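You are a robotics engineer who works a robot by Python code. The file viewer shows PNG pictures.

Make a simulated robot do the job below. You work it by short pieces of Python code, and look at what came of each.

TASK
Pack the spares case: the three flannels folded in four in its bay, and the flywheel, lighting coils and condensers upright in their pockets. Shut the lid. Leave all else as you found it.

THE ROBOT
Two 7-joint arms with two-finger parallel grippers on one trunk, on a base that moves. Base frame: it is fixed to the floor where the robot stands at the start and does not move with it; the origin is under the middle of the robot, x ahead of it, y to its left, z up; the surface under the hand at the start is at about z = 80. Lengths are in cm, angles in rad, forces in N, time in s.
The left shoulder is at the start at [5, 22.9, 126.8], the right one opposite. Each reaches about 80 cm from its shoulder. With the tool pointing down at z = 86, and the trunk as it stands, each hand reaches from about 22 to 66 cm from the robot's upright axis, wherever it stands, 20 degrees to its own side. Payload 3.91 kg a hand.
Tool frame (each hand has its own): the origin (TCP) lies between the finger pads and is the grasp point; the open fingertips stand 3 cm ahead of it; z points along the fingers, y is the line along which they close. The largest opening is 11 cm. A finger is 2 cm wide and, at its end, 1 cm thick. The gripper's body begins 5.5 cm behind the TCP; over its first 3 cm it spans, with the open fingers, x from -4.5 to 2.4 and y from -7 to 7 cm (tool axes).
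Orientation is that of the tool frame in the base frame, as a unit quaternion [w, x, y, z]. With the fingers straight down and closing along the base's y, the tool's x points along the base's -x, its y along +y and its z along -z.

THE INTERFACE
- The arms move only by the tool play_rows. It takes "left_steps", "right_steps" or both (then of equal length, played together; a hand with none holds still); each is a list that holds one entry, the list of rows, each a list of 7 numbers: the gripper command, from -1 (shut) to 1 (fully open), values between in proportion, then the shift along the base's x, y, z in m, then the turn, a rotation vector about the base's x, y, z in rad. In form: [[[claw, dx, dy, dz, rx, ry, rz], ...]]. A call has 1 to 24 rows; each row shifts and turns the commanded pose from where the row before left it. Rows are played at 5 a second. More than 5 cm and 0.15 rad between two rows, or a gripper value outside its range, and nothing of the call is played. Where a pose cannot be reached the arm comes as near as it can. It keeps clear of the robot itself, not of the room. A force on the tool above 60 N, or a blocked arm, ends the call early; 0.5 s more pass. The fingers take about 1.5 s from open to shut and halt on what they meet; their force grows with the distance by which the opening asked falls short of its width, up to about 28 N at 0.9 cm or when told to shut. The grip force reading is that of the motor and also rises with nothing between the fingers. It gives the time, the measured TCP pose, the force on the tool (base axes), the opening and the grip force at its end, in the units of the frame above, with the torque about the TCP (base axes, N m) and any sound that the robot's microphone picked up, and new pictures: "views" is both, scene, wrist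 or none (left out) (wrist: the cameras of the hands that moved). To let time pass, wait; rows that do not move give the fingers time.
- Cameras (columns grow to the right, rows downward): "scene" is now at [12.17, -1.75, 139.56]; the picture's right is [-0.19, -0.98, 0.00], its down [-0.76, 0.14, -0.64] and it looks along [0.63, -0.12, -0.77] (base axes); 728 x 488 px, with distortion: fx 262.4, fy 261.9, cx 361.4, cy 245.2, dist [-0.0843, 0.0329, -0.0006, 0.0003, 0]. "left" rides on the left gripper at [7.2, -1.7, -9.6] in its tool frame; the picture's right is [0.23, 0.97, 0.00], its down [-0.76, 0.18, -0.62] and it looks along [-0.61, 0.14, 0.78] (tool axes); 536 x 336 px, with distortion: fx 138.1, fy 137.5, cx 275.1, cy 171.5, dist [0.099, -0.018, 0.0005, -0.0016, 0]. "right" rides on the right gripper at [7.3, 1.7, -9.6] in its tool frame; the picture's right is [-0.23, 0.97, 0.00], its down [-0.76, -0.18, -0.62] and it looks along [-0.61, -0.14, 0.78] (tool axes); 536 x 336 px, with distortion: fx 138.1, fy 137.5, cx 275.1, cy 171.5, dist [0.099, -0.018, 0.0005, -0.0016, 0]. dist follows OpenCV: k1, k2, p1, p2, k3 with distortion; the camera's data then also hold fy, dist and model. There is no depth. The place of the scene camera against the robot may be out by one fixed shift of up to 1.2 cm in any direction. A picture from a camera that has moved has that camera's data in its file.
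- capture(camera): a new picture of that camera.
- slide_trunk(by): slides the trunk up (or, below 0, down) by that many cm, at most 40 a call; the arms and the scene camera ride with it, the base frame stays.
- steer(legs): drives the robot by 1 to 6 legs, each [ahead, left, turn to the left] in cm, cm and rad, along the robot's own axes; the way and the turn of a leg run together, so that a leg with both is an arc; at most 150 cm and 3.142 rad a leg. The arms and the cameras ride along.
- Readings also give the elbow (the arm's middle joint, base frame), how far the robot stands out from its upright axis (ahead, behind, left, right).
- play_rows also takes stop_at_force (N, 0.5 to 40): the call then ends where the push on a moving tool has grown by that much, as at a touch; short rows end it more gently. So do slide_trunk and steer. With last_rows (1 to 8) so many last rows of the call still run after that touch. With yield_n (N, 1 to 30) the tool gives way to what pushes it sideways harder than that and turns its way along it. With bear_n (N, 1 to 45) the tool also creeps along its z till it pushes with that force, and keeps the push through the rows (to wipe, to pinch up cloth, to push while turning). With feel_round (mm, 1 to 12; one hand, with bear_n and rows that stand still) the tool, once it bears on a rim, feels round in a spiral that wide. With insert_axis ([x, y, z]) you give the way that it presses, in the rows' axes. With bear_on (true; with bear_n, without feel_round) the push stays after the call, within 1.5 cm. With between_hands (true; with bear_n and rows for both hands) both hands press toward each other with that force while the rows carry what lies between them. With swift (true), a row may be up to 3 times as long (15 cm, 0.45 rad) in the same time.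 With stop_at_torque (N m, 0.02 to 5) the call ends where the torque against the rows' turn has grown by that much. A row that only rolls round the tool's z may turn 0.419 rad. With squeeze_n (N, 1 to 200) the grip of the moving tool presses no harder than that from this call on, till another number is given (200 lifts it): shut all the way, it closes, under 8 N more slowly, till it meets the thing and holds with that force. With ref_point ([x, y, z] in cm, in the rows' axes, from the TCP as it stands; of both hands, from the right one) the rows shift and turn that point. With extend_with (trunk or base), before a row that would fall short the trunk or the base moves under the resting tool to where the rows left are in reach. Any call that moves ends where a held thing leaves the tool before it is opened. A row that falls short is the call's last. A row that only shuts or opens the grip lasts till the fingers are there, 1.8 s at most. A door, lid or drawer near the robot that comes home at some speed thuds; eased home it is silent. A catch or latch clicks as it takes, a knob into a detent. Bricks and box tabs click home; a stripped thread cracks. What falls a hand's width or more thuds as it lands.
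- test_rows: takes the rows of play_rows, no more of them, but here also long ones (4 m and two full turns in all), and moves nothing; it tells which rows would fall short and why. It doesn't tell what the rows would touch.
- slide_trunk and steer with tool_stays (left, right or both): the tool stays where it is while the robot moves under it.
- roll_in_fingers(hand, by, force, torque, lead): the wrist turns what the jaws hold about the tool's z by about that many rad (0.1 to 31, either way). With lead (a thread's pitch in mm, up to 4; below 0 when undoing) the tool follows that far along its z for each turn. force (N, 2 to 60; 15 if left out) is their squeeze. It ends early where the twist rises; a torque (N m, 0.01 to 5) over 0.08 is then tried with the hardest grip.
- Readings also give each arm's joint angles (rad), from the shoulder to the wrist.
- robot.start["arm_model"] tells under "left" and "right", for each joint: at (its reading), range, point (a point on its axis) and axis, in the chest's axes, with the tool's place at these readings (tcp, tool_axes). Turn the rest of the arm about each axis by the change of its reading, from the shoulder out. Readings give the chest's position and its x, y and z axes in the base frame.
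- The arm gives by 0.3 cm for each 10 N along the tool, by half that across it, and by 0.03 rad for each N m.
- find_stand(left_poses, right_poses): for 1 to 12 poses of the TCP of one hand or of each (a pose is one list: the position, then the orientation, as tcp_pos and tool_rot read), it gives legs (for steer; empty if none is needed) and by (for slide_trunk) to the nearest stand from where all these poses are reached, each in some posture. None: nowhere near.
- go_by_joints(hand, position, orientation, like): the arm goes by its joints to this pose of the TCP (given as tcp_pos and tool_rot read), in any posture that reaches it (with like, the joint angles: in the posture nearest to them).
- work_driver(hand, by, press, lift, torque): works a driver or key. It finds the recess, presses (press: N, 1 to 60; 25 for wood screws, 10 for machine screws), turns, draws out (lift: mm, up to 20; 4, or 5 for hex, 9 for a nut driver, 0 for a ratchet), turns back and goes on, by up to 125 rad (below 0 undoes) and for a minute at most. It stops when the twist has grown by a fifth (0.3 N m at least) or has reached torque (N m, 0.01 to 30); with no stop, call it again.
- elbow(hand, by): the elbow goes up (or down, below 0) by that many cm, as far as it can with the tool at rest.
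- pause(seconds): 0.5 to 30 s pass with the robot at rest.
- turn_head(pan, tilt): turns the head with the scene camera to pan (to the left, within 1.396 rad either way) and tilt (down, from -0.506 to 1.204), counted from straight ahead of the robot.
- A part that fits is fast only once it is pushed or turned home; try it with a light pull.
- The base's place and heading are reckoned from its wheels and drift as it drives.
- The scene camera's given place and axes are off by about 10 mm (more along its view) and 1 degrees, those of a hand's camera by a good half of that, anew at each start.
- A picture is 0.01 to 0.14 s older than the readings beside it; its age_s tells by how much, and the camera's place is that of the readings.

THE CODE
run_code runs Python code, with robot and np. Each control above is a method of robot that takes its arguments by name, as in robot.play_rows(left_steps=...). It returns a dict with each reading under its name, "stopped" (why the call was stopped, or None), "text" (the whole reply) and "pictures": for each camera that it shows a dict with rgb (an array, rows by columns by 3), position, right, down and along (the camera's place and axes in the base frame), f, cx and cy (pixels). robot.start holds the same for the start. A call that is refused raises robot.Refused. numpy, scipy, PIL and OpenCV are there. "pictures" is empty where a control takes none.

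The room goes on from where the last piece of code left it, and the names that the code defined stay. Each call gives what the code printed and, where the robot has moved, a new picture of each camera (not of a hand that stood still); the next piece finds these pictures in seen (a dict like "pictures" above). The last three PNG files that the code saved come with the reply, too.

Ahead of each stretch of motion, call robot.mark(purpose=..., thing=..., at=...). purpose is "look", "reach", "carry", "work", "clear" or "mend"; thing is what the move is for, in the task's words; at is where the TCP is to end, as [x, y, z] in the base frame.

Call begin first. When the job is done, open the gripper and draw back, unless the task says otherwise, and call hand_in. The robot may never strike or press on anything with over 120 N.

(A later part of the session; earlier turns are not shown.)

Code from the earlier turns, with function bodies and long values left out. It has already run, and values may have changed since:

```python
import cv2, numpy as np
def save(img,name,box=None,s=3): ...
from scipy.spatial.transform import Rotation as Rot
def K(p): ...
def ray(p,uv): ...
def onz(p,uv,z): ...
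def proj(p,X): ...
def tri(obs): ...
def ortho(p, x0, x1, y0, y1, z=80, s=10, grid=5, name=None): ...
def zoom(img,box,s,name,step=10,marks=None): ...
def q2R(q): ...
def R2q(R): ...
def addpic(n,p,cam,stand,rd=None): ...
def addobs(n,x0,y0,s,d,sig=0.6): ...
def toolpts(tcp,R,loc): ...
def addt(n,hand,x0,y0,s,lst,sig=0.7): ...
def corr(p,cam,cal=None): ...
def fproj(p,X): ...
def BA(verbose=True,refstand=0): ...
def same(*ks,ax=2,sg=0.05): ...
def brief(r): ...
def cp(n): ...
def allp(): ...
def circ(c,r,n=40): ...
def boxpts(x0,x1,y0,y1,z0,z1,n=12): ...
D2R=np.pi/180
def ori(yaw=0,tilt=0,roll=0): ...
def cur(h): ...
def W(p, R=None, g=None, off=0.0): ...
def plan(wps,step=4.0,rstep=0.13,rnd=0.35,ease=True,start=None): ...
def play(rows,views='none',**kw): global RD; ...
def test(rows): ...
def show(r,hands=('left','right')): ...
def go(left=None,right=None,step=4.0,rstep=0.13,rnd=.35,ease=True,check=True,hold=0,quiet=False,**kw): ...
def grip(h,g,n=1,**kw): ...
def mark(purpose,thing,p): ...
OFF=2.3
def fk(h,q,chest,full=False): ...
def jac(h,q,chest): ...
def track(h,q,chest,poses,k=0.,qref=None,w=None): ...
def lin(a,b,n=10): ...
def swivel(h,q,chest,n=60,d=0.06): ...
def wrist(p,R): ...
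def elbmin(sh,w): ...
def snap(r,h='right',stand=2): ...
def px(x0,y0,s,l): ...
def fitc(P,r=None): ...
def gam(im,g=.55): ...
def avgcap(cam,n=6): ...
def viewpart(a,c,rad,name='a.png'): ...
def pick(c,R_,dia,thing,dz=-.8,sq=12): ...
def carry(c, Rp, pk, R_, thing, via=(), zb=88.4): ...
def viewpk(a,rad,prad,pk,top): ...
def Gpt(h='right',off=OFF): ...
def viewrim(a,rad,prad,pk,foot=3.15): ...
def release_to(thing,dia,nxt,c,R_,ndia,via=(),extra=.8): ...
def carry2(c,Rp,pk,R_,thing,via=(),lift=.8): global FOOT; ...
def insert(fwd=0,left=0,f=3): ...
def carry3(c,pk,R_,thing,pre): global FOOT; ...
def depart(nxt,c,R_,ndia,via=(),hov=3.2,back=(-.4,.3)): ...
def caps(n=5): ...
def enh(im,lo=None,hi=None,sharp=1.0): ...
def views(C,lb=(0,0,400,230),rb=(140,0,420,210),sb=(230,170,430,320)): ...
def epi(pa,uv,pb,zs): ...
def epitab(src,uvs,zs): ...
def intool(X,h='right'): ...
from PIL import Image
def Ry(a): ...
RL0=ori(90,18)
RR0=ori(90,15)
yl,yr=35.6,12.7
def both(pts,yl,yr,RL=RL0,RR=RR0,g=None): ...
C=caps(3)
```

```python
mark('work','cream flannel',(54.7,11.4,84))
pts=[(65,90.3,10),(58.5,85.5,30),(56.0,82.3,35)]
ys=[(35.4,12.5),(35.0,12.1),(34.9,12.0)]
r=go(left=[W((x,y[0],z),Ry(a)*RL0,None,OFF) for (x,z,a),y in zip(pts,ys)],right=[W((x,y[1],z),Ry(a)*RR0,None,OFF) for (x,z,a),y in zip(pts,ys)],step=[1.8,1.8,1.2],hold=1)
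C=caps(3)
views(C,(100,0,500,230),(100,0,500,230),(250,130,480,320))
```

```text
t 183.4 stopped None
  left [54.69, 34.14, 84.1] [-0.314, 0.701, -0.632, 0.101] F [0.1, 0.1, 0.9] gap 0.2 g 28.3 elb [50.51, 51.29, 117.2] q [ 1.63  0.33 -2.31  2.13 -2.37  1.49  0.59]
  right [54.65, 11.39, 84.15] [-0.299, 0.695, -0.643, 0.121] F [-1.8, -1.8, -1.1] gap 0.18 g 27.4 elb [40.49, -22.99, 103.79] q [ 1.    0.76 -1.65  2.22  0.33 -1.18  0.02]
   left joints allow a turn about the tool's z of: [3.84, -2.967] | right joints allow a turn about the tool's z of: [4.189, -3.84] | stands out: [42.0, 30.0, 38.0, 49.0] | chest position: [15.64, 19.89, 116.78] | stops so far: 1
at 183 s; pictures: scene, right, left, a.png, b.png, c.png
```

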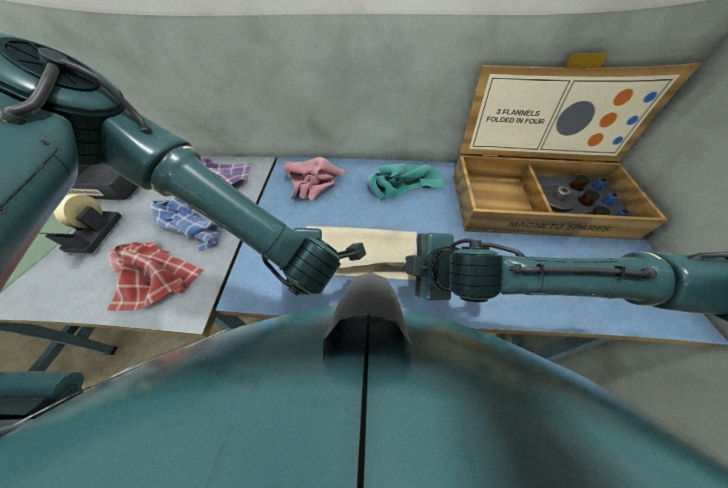

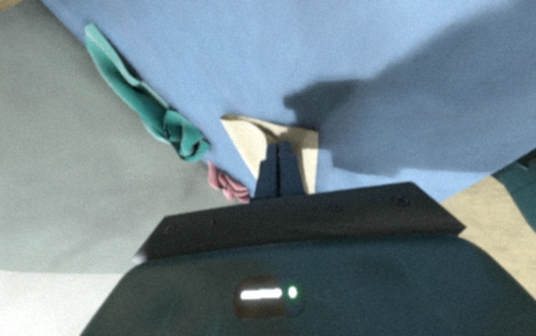

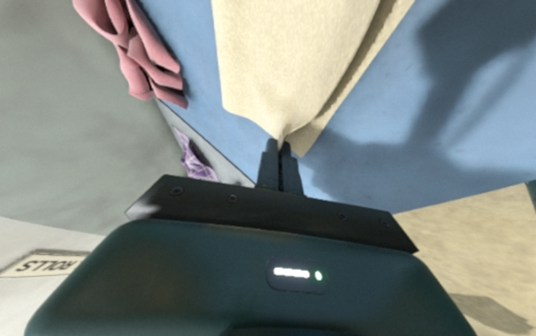

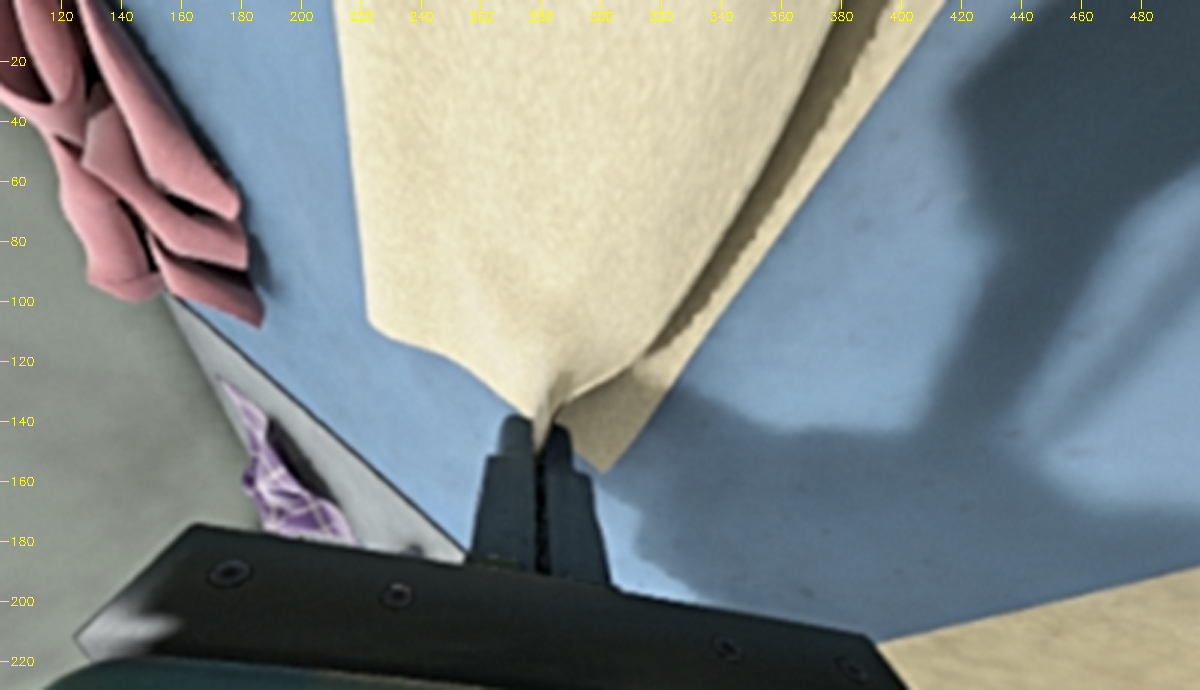

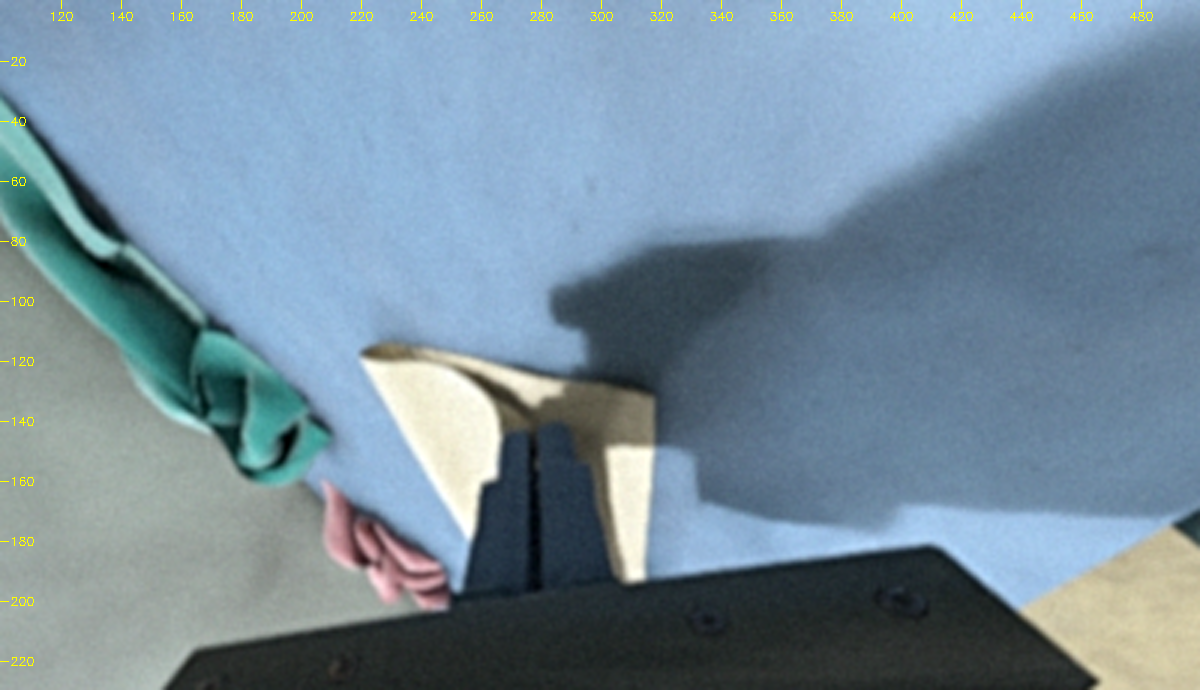

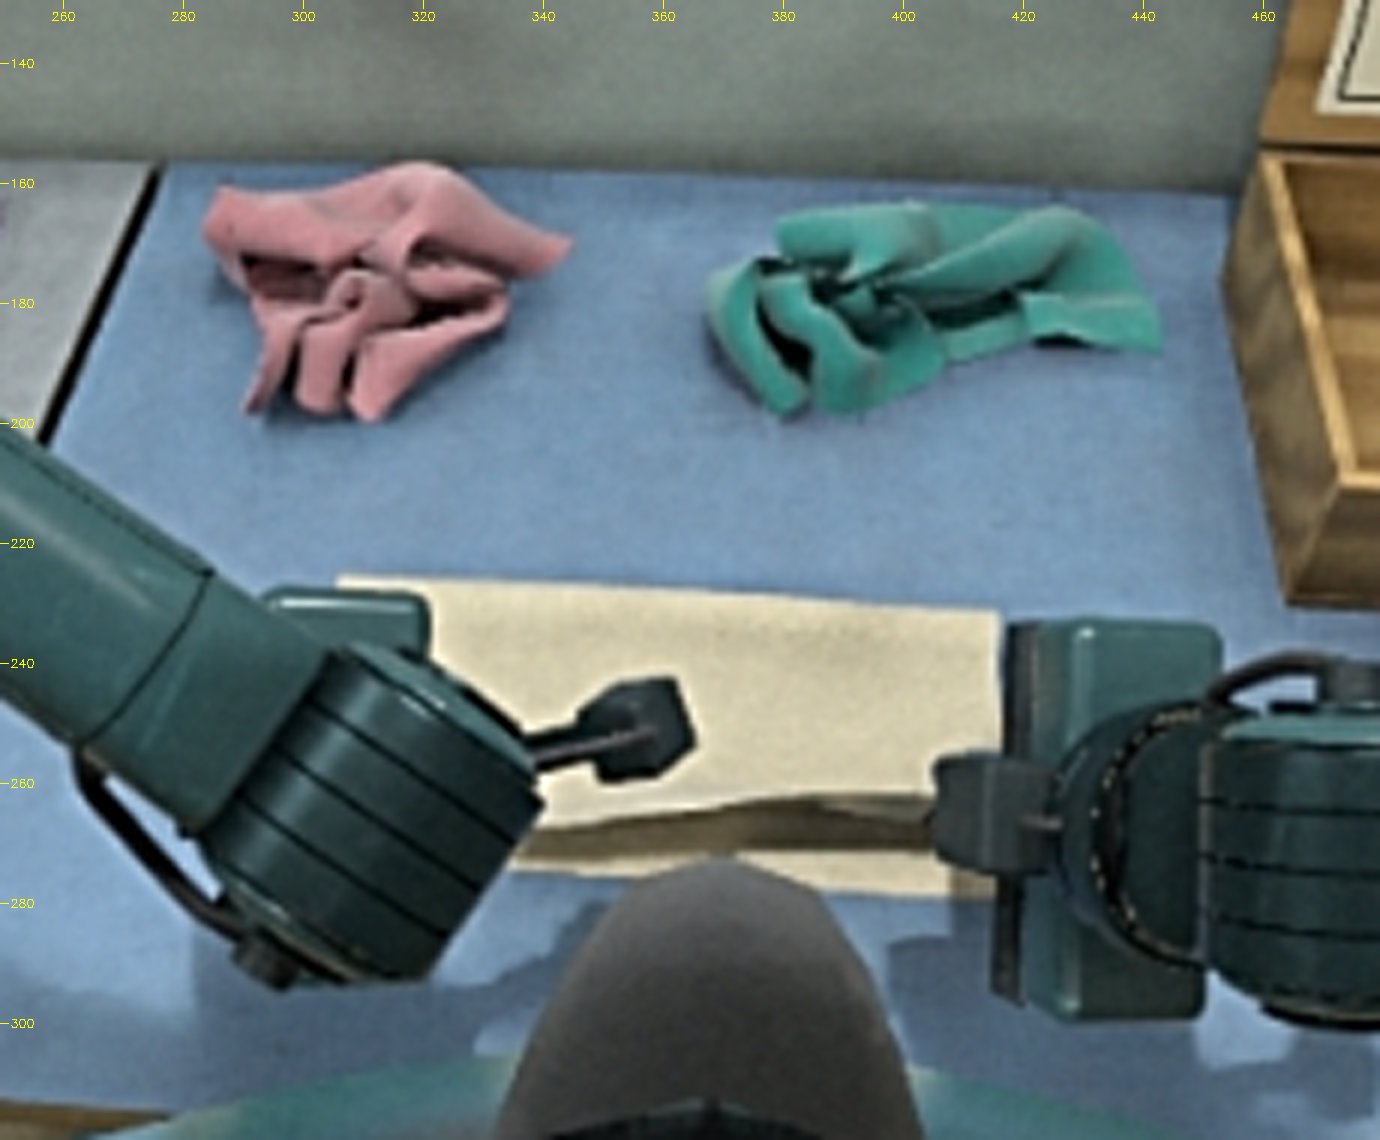

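```python
print('bottom corners',onz(C['left'],(301,157),80),onz(C['right'],(318,131),80))
print('fold',onz(C['scene'],(305.5,225),80.6),onz(C['scene'],(416,231),80.6),onz(C['left'],(222,107),80.6),onz(C['right'],(219.5,118),80.6))
print('bottom edge',onz(C['scene'],(336,274.5),80),onz(C['scene'],(410,279),80))
for z in (81,82,83):print('top edge',z,onz(C['scene'],(340,267.5),z),onz(C['scene'],(385,262),z))
print(Gpt('left'),Gpt('right'))
```

```text
bottom corners [53.857 35.691 80.   ] [53.047 10.556 80.   ]
fold [66.303 36.354 80.6  ] [65.479 10.034 80.6  ] [66.145 36.672 80.6  ] [65.849 10.963 80.6  ]
bottom edge [53.486 27.603 80.   ] [53.075 11.998 80.   ]
top edge 81 [54.66  26.778 81.   ] [56.426 17.29  81.   ]
top edge 82 [54.081 26.633 82.   ] [55.811 17.343 82.   ]
top edge 83 [53.503 26.489 83.   ] [55.195 17.397 83.   ]
[55.929 34.859 82.301] [55.921 11.988 82.328]
at 183 s; pictures: none, as the robot has not moved
```

```python
Cprev=C
mark('clear','cream flannel',(51.5,11,89))
r=grip(['left','right'],1.3)
gl,gr=Gpt('left'),Gpt('right');RLc,RRc=cur('left')[1],cur('right')[1]
r=go(left=[W(gl+[-2.6,0,2.2],RLc,1.3,OFF)],right=[W(gr+[-2.6,0,2.2],RRc,1.3,OFF)],step=1.5,quiet=True)
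mark('reach','cream flannel',(60,23.1,89))
r=go(left=[W((55,37,90),Ry(25)*ori(75,12),2,OFF),W((69,42.5,90),ori(0,25),3,OFF)],right=[W((54,13,89),Ry(25)*ori(75,10),2,OFF),W((60,23.1,87),ori(0,0),4,OFF)],step=3,hold=1)
C=caps(3)
views(C,(100,0,460,210),(60,0,500,230),(250,130,480,320))
```

```text
t 183.9 stopped None
  left [54.69, 34.14, 84.11] [-0.314, 0.701, -0.632, 0.101] F [0.2, 0.1, 0.8] gap 1.29 g 0.2 elb [50.51, 51.29, 117.2] q [ 1.63  0.33 -2.31  2.13 -2.37  1.49  0.59]
  right [54.66, 11.39, 84.15] [-0.299, 0.695, -0.643, 0.121] F [-1.7, -2.0, -1.1] gap 1.27 g 0.1 elb [40.49, -22.99, 103.79] q [ 1.    0.76 -1.65  2.22  0.33 -1.18  0.02]
   left joints allow a turn about the tool's z of: [3.84, -2.967] | right joints allow a turn about the tool's z of: [4.189, -3.84] | stands out: [42.0, 30.0, 38.0, 49.0] | chest position: [15.63, 19.89, 116.78] | stops so far: 1
t 188.9 stopped None
  left [68.01, 42.45, 92.16] [0.217, -0.002, 0.976, -0.002] F [0.3, 0.2, 1.0] gap 2.81 g 0.1 elb [42.78, 64.01, 121.5] q [ 1.83  0.81 -2.15  1.85 -1.94  0.94 -1.94]
  right [60.03, 23.17, 89.34] [-0.001, -0.002, 1.0, 0.001] F [0.2, -0.6, 0.1] gap 4.12 g 0.1 elb [48.1, -3.79, 102.3] q [ 1.06  0.08 -1.19  1.46  1.02 -1.81  1.21]
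   left joints allow a turn about the tool's z of: [1.047, -5.236] | right joints allow a turn about the tool's z of: [1.92, -4.189] | stands out: [55.0, 30.0, 51.0, 30.0] | chest position: [15.64, 19.87, 116.75] | stops so far: 1
at 189 s; pictures: scene, right, left, a.png, b.png, c.png
```

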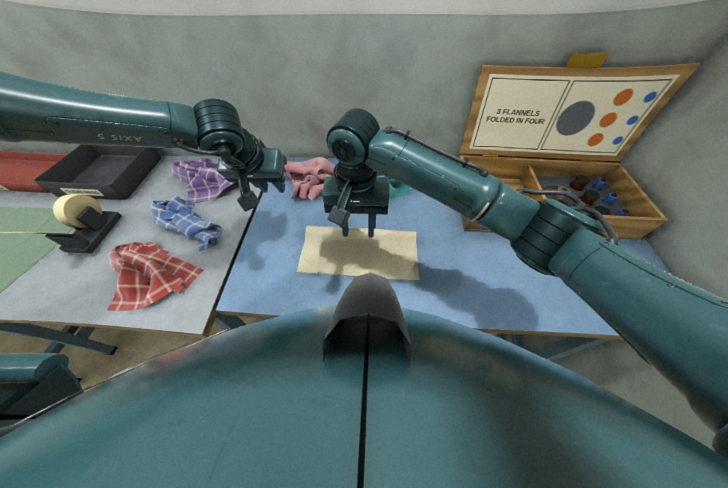

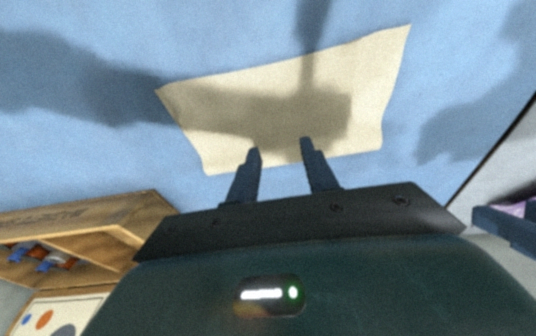

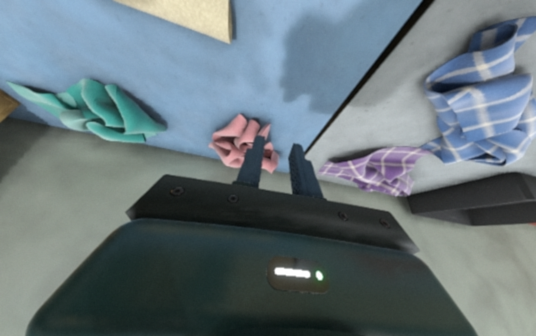

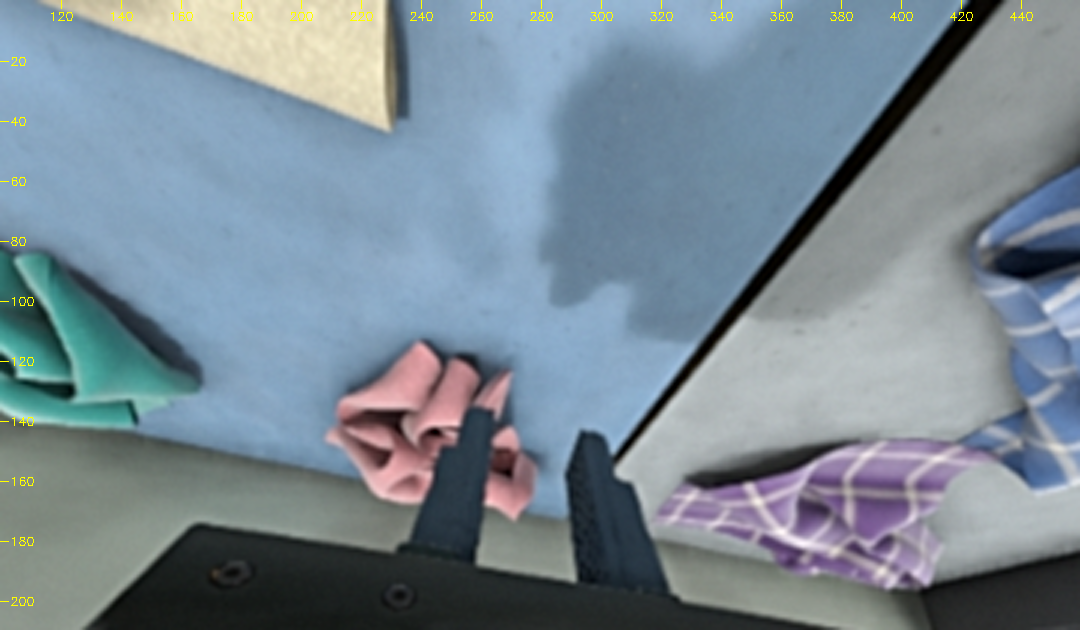

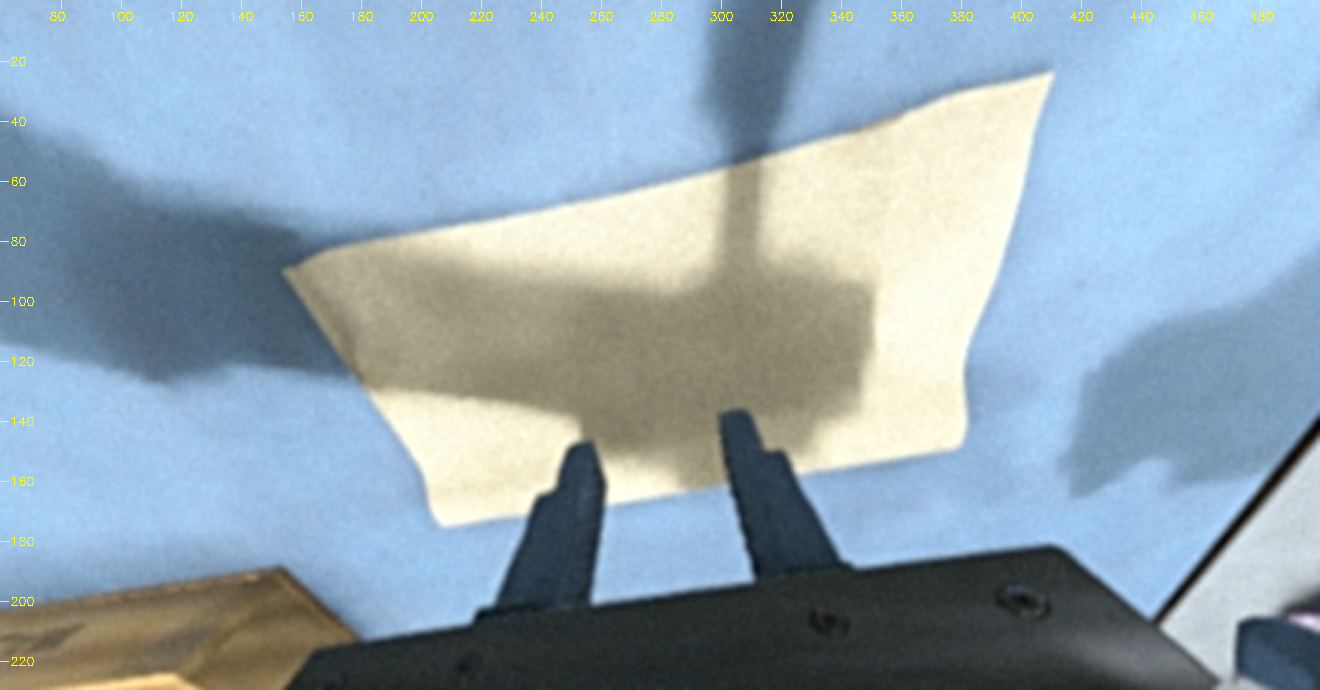

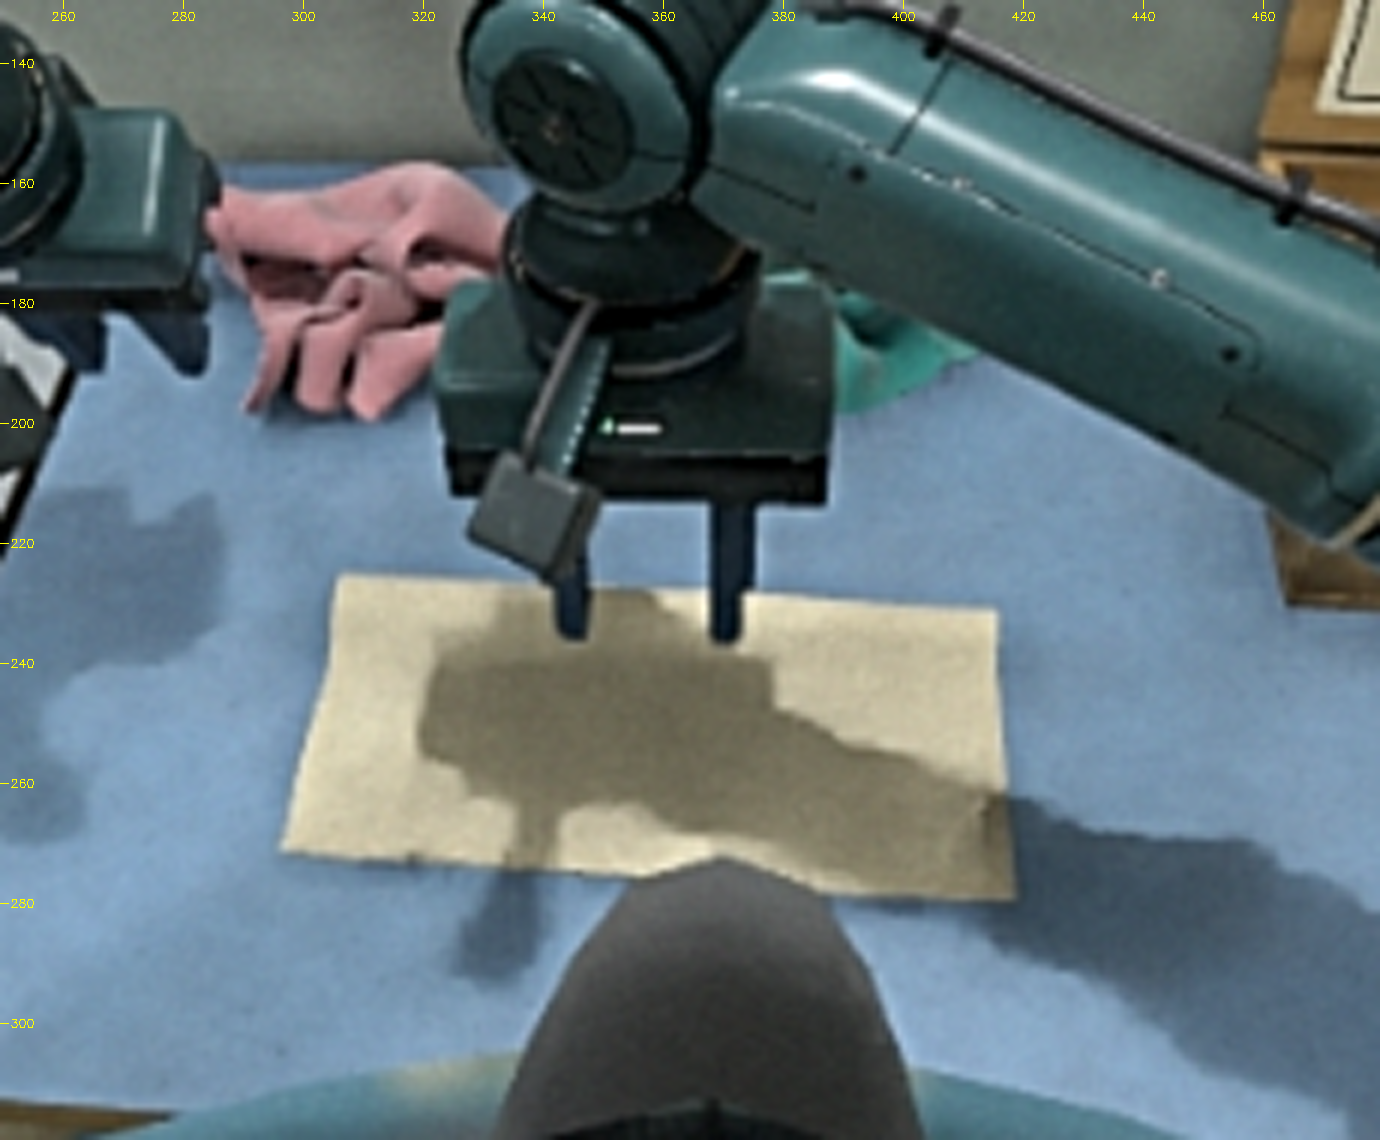

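```python
C=caps(8)
def stretch(img,box):
    x0,y0,x1,y1=box;im=np.asarray(img).astype(float);s=im[y0:y1,x0:x1].mean(2);lo,hi=np.percentile(s,1),np.percentile(s,99.5)
    return np.clip((im-lo)/(hi-lo)*255,0,255).astype(np.uint8)
b=(390,245,430,290);zoom(stretch(C['scene']['rgb'],b),b,22,'a.png',5)
b=(145,65,225,150);zoom(stretch(C['right']['rgb'],b),b,12,'b.png',10)
ortho(C['right'],48,72,5,42,80.2,30,5,'c.png')
for uv in [(153,89),(411,23),(206,175),(381,148)]:print(onz(C['right'],uv,80.3))
for uv in [(419,279),(296.5,271.5),(416,231),(305.5,225)]:print(onz(C['scene'],uv,80.3))
```

```text
[53.003 10.35  80.3  ]
[53.822 36.074 80.3  ]
[65.555  9.183 80.3  ]
[66.32 36.73 80.3 ]
[52.98  10.177 80.3  ]
[53.644 36.12  80.3  ]
[65.708  9.977 80.3  ]
[66.537 36.45  80.3  ]
at 189 s; pictures: a.png, b.png, c.png
```

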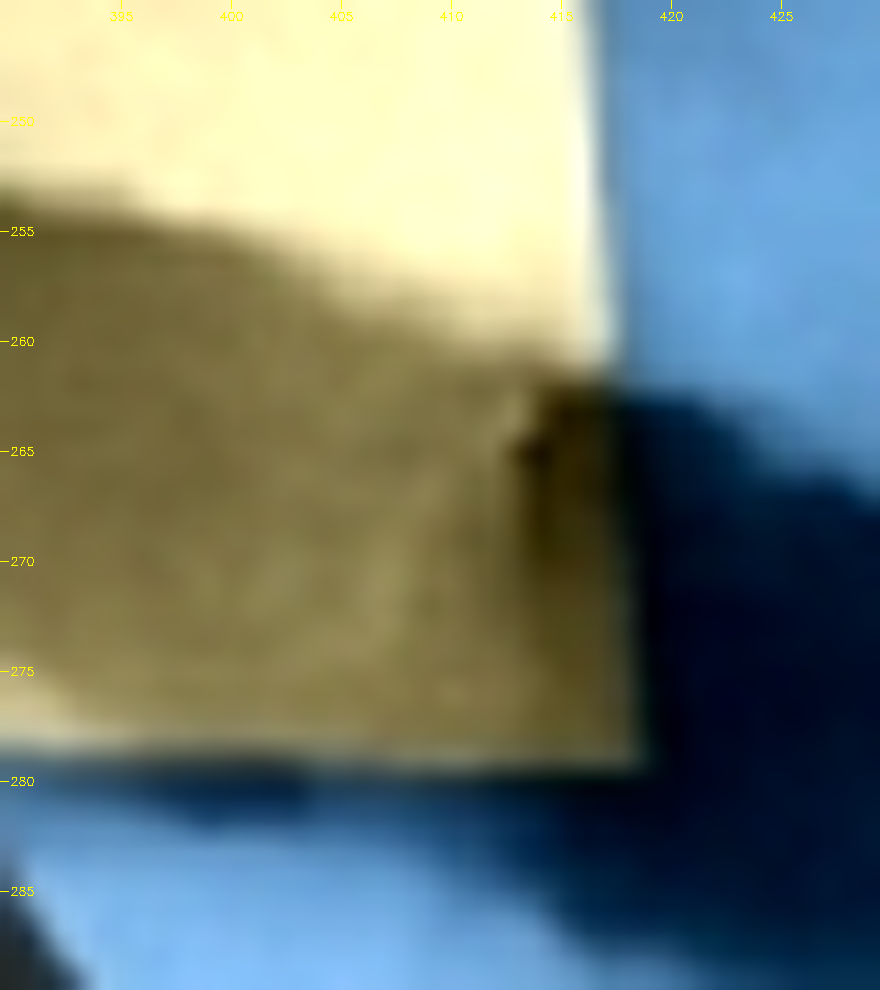

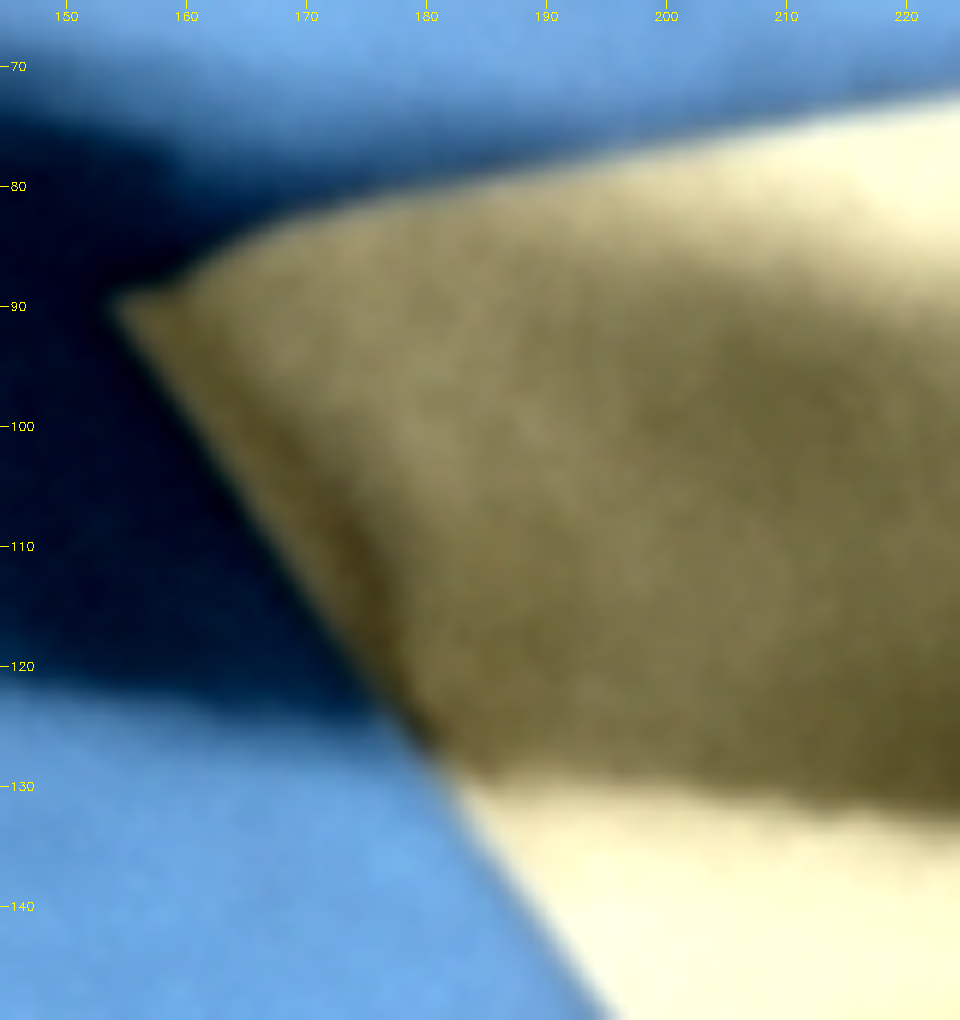

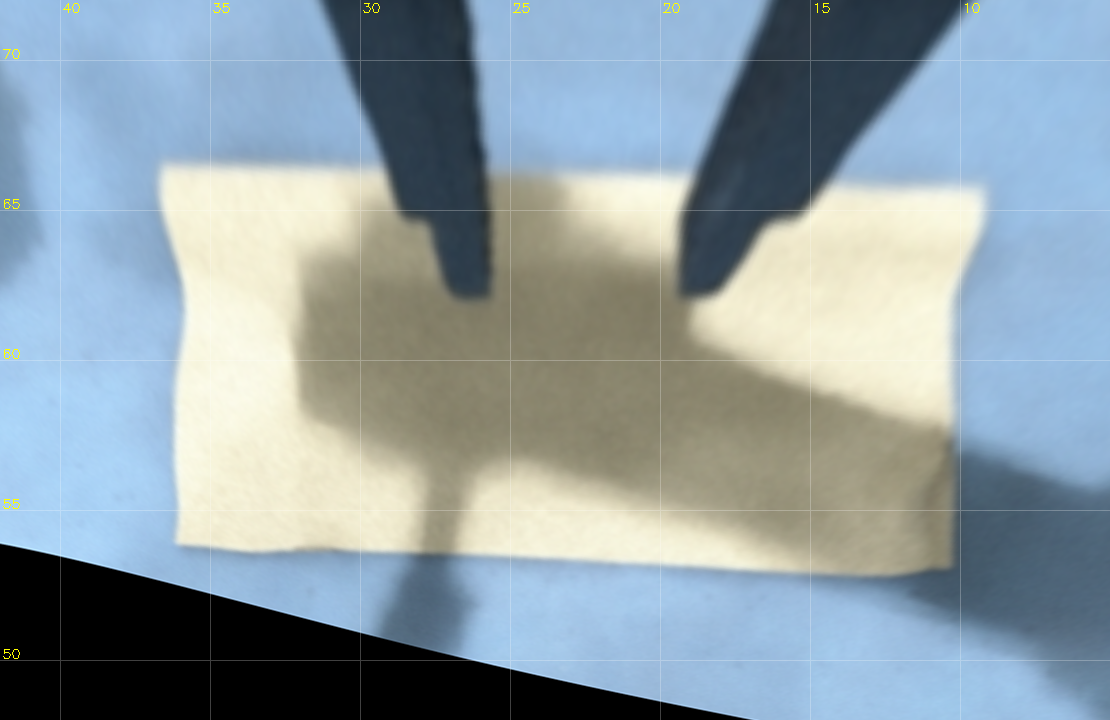

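```python
mark('reach','cream flannel',(60.2,23.2,83.1))
r=go(right=[W((60.2,23.2,83.6),ori(-1.5,0),4)],step=2,quiet=True)
g=4/5.5-1
r=play({'right':[[g,0,0,0,0,0,0]]*5+[[-1,0,0,0,0,0,0]]*2},bear_n=4);show(r,['right'])
C=caps(3)
views(C,(100,0,460,210),(60,0,500,230),(250,130,480,320))
```

```text
t 196.7 stopped None
  right [60.2, 23.26, 83.38] [0.002, 0.013, 1.0, -0.003] F [0.2, -0.8, 5.0] gap 0.24 g 8.4 elb [46.78, -3.49, 100.02] q [ 0.98  0.07 -1.24  1.38  0.93 -1.69  1.19]
   right joints allow a turn about the tool's z of: [2.269, -4.363] | stands out: [55.0, 30.0, 51.0, 30.0] | chest position: [15.62, 19.87, 116.75] | stops so far: 1
at 197 s; pictures: scene, right, a.png, b.png, c.png
```

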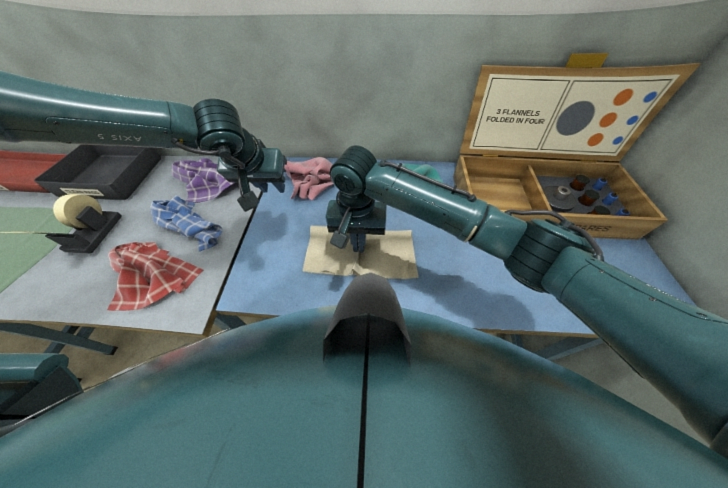

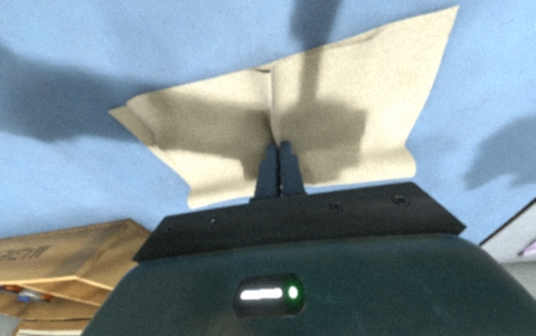

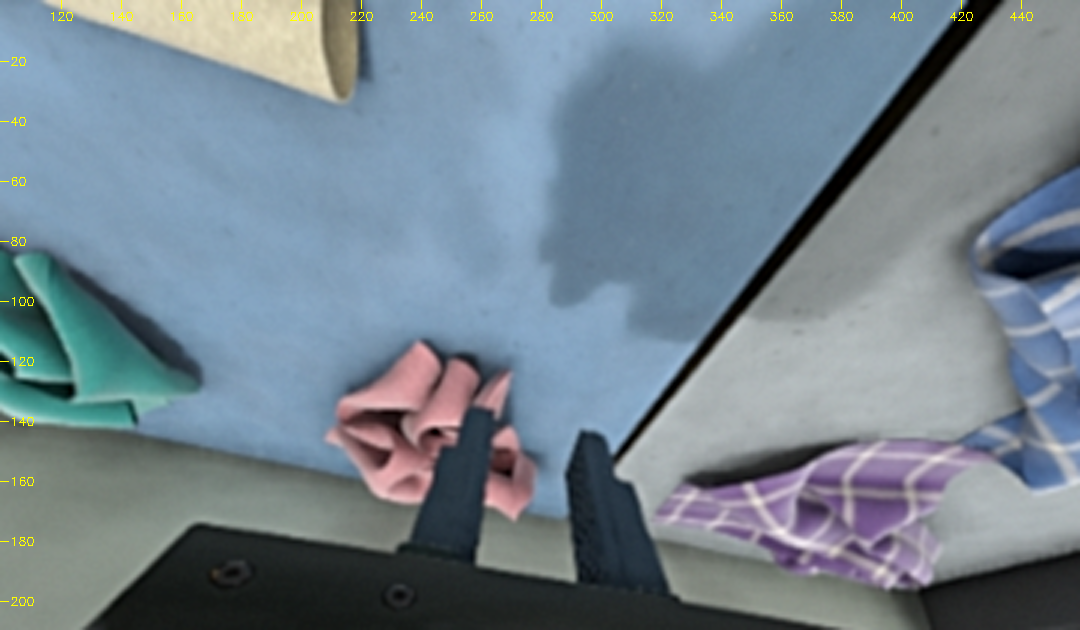

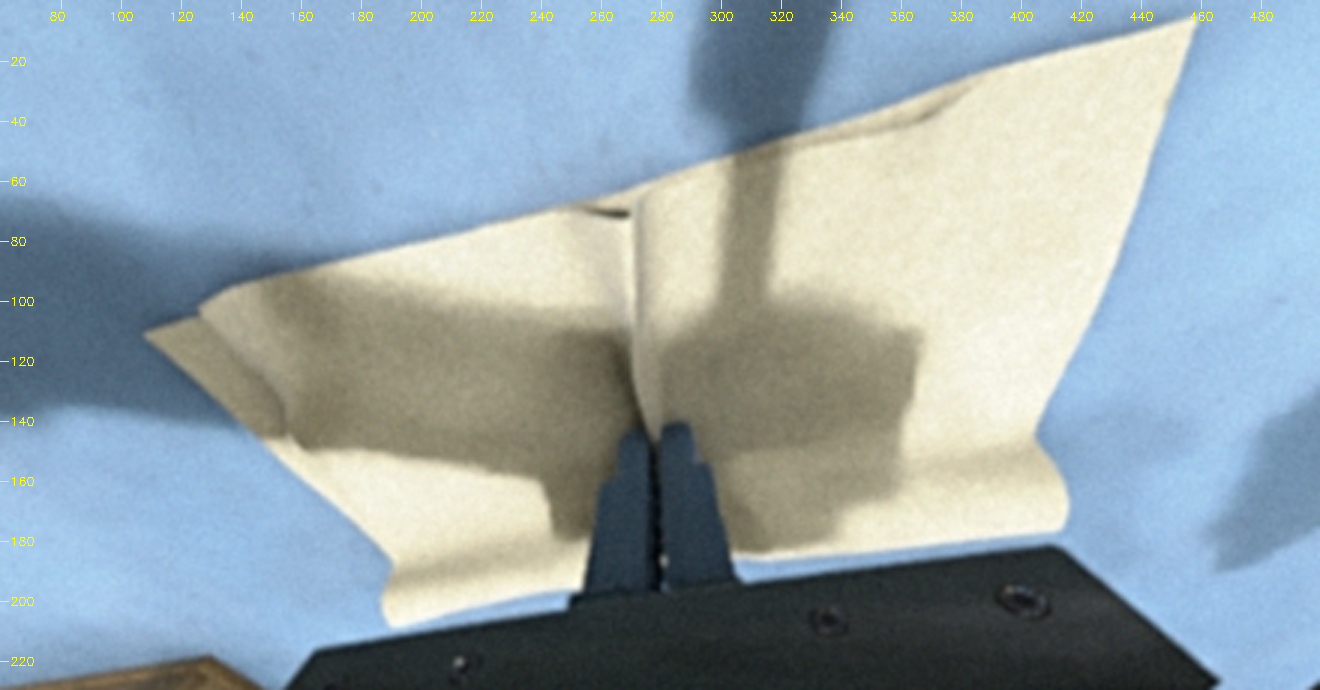

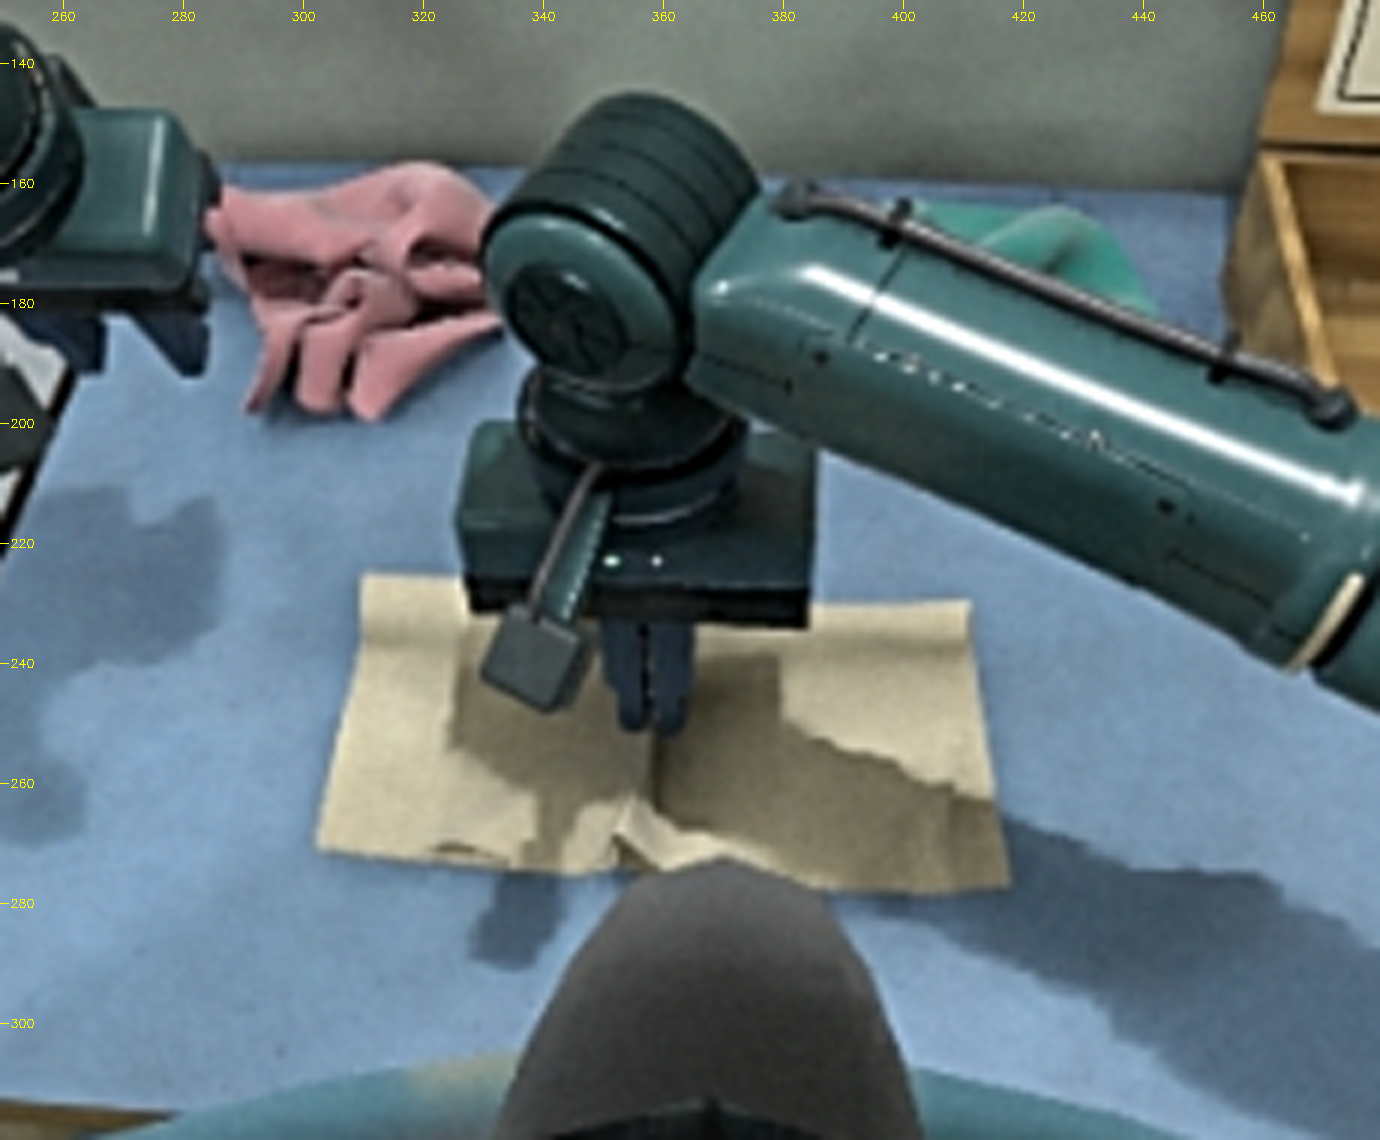

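```python
C=caps(8)
r=robot.capture(camera='right');print(r['text'][:900])
b=(325,240,400,290);zoom(stretch(C['scene']['rgb'],b),b,16,'a.png',5)
b=(220,40,340,210);zoom(stretch(C['right']['rgb'],b),b,8,'b.png',10)
ortho(C['right'],48,72,5,42,80.2,30,5,'c.png')
```

```text
taken
at 197 s; pictures: a.png, b.png, c.png
```

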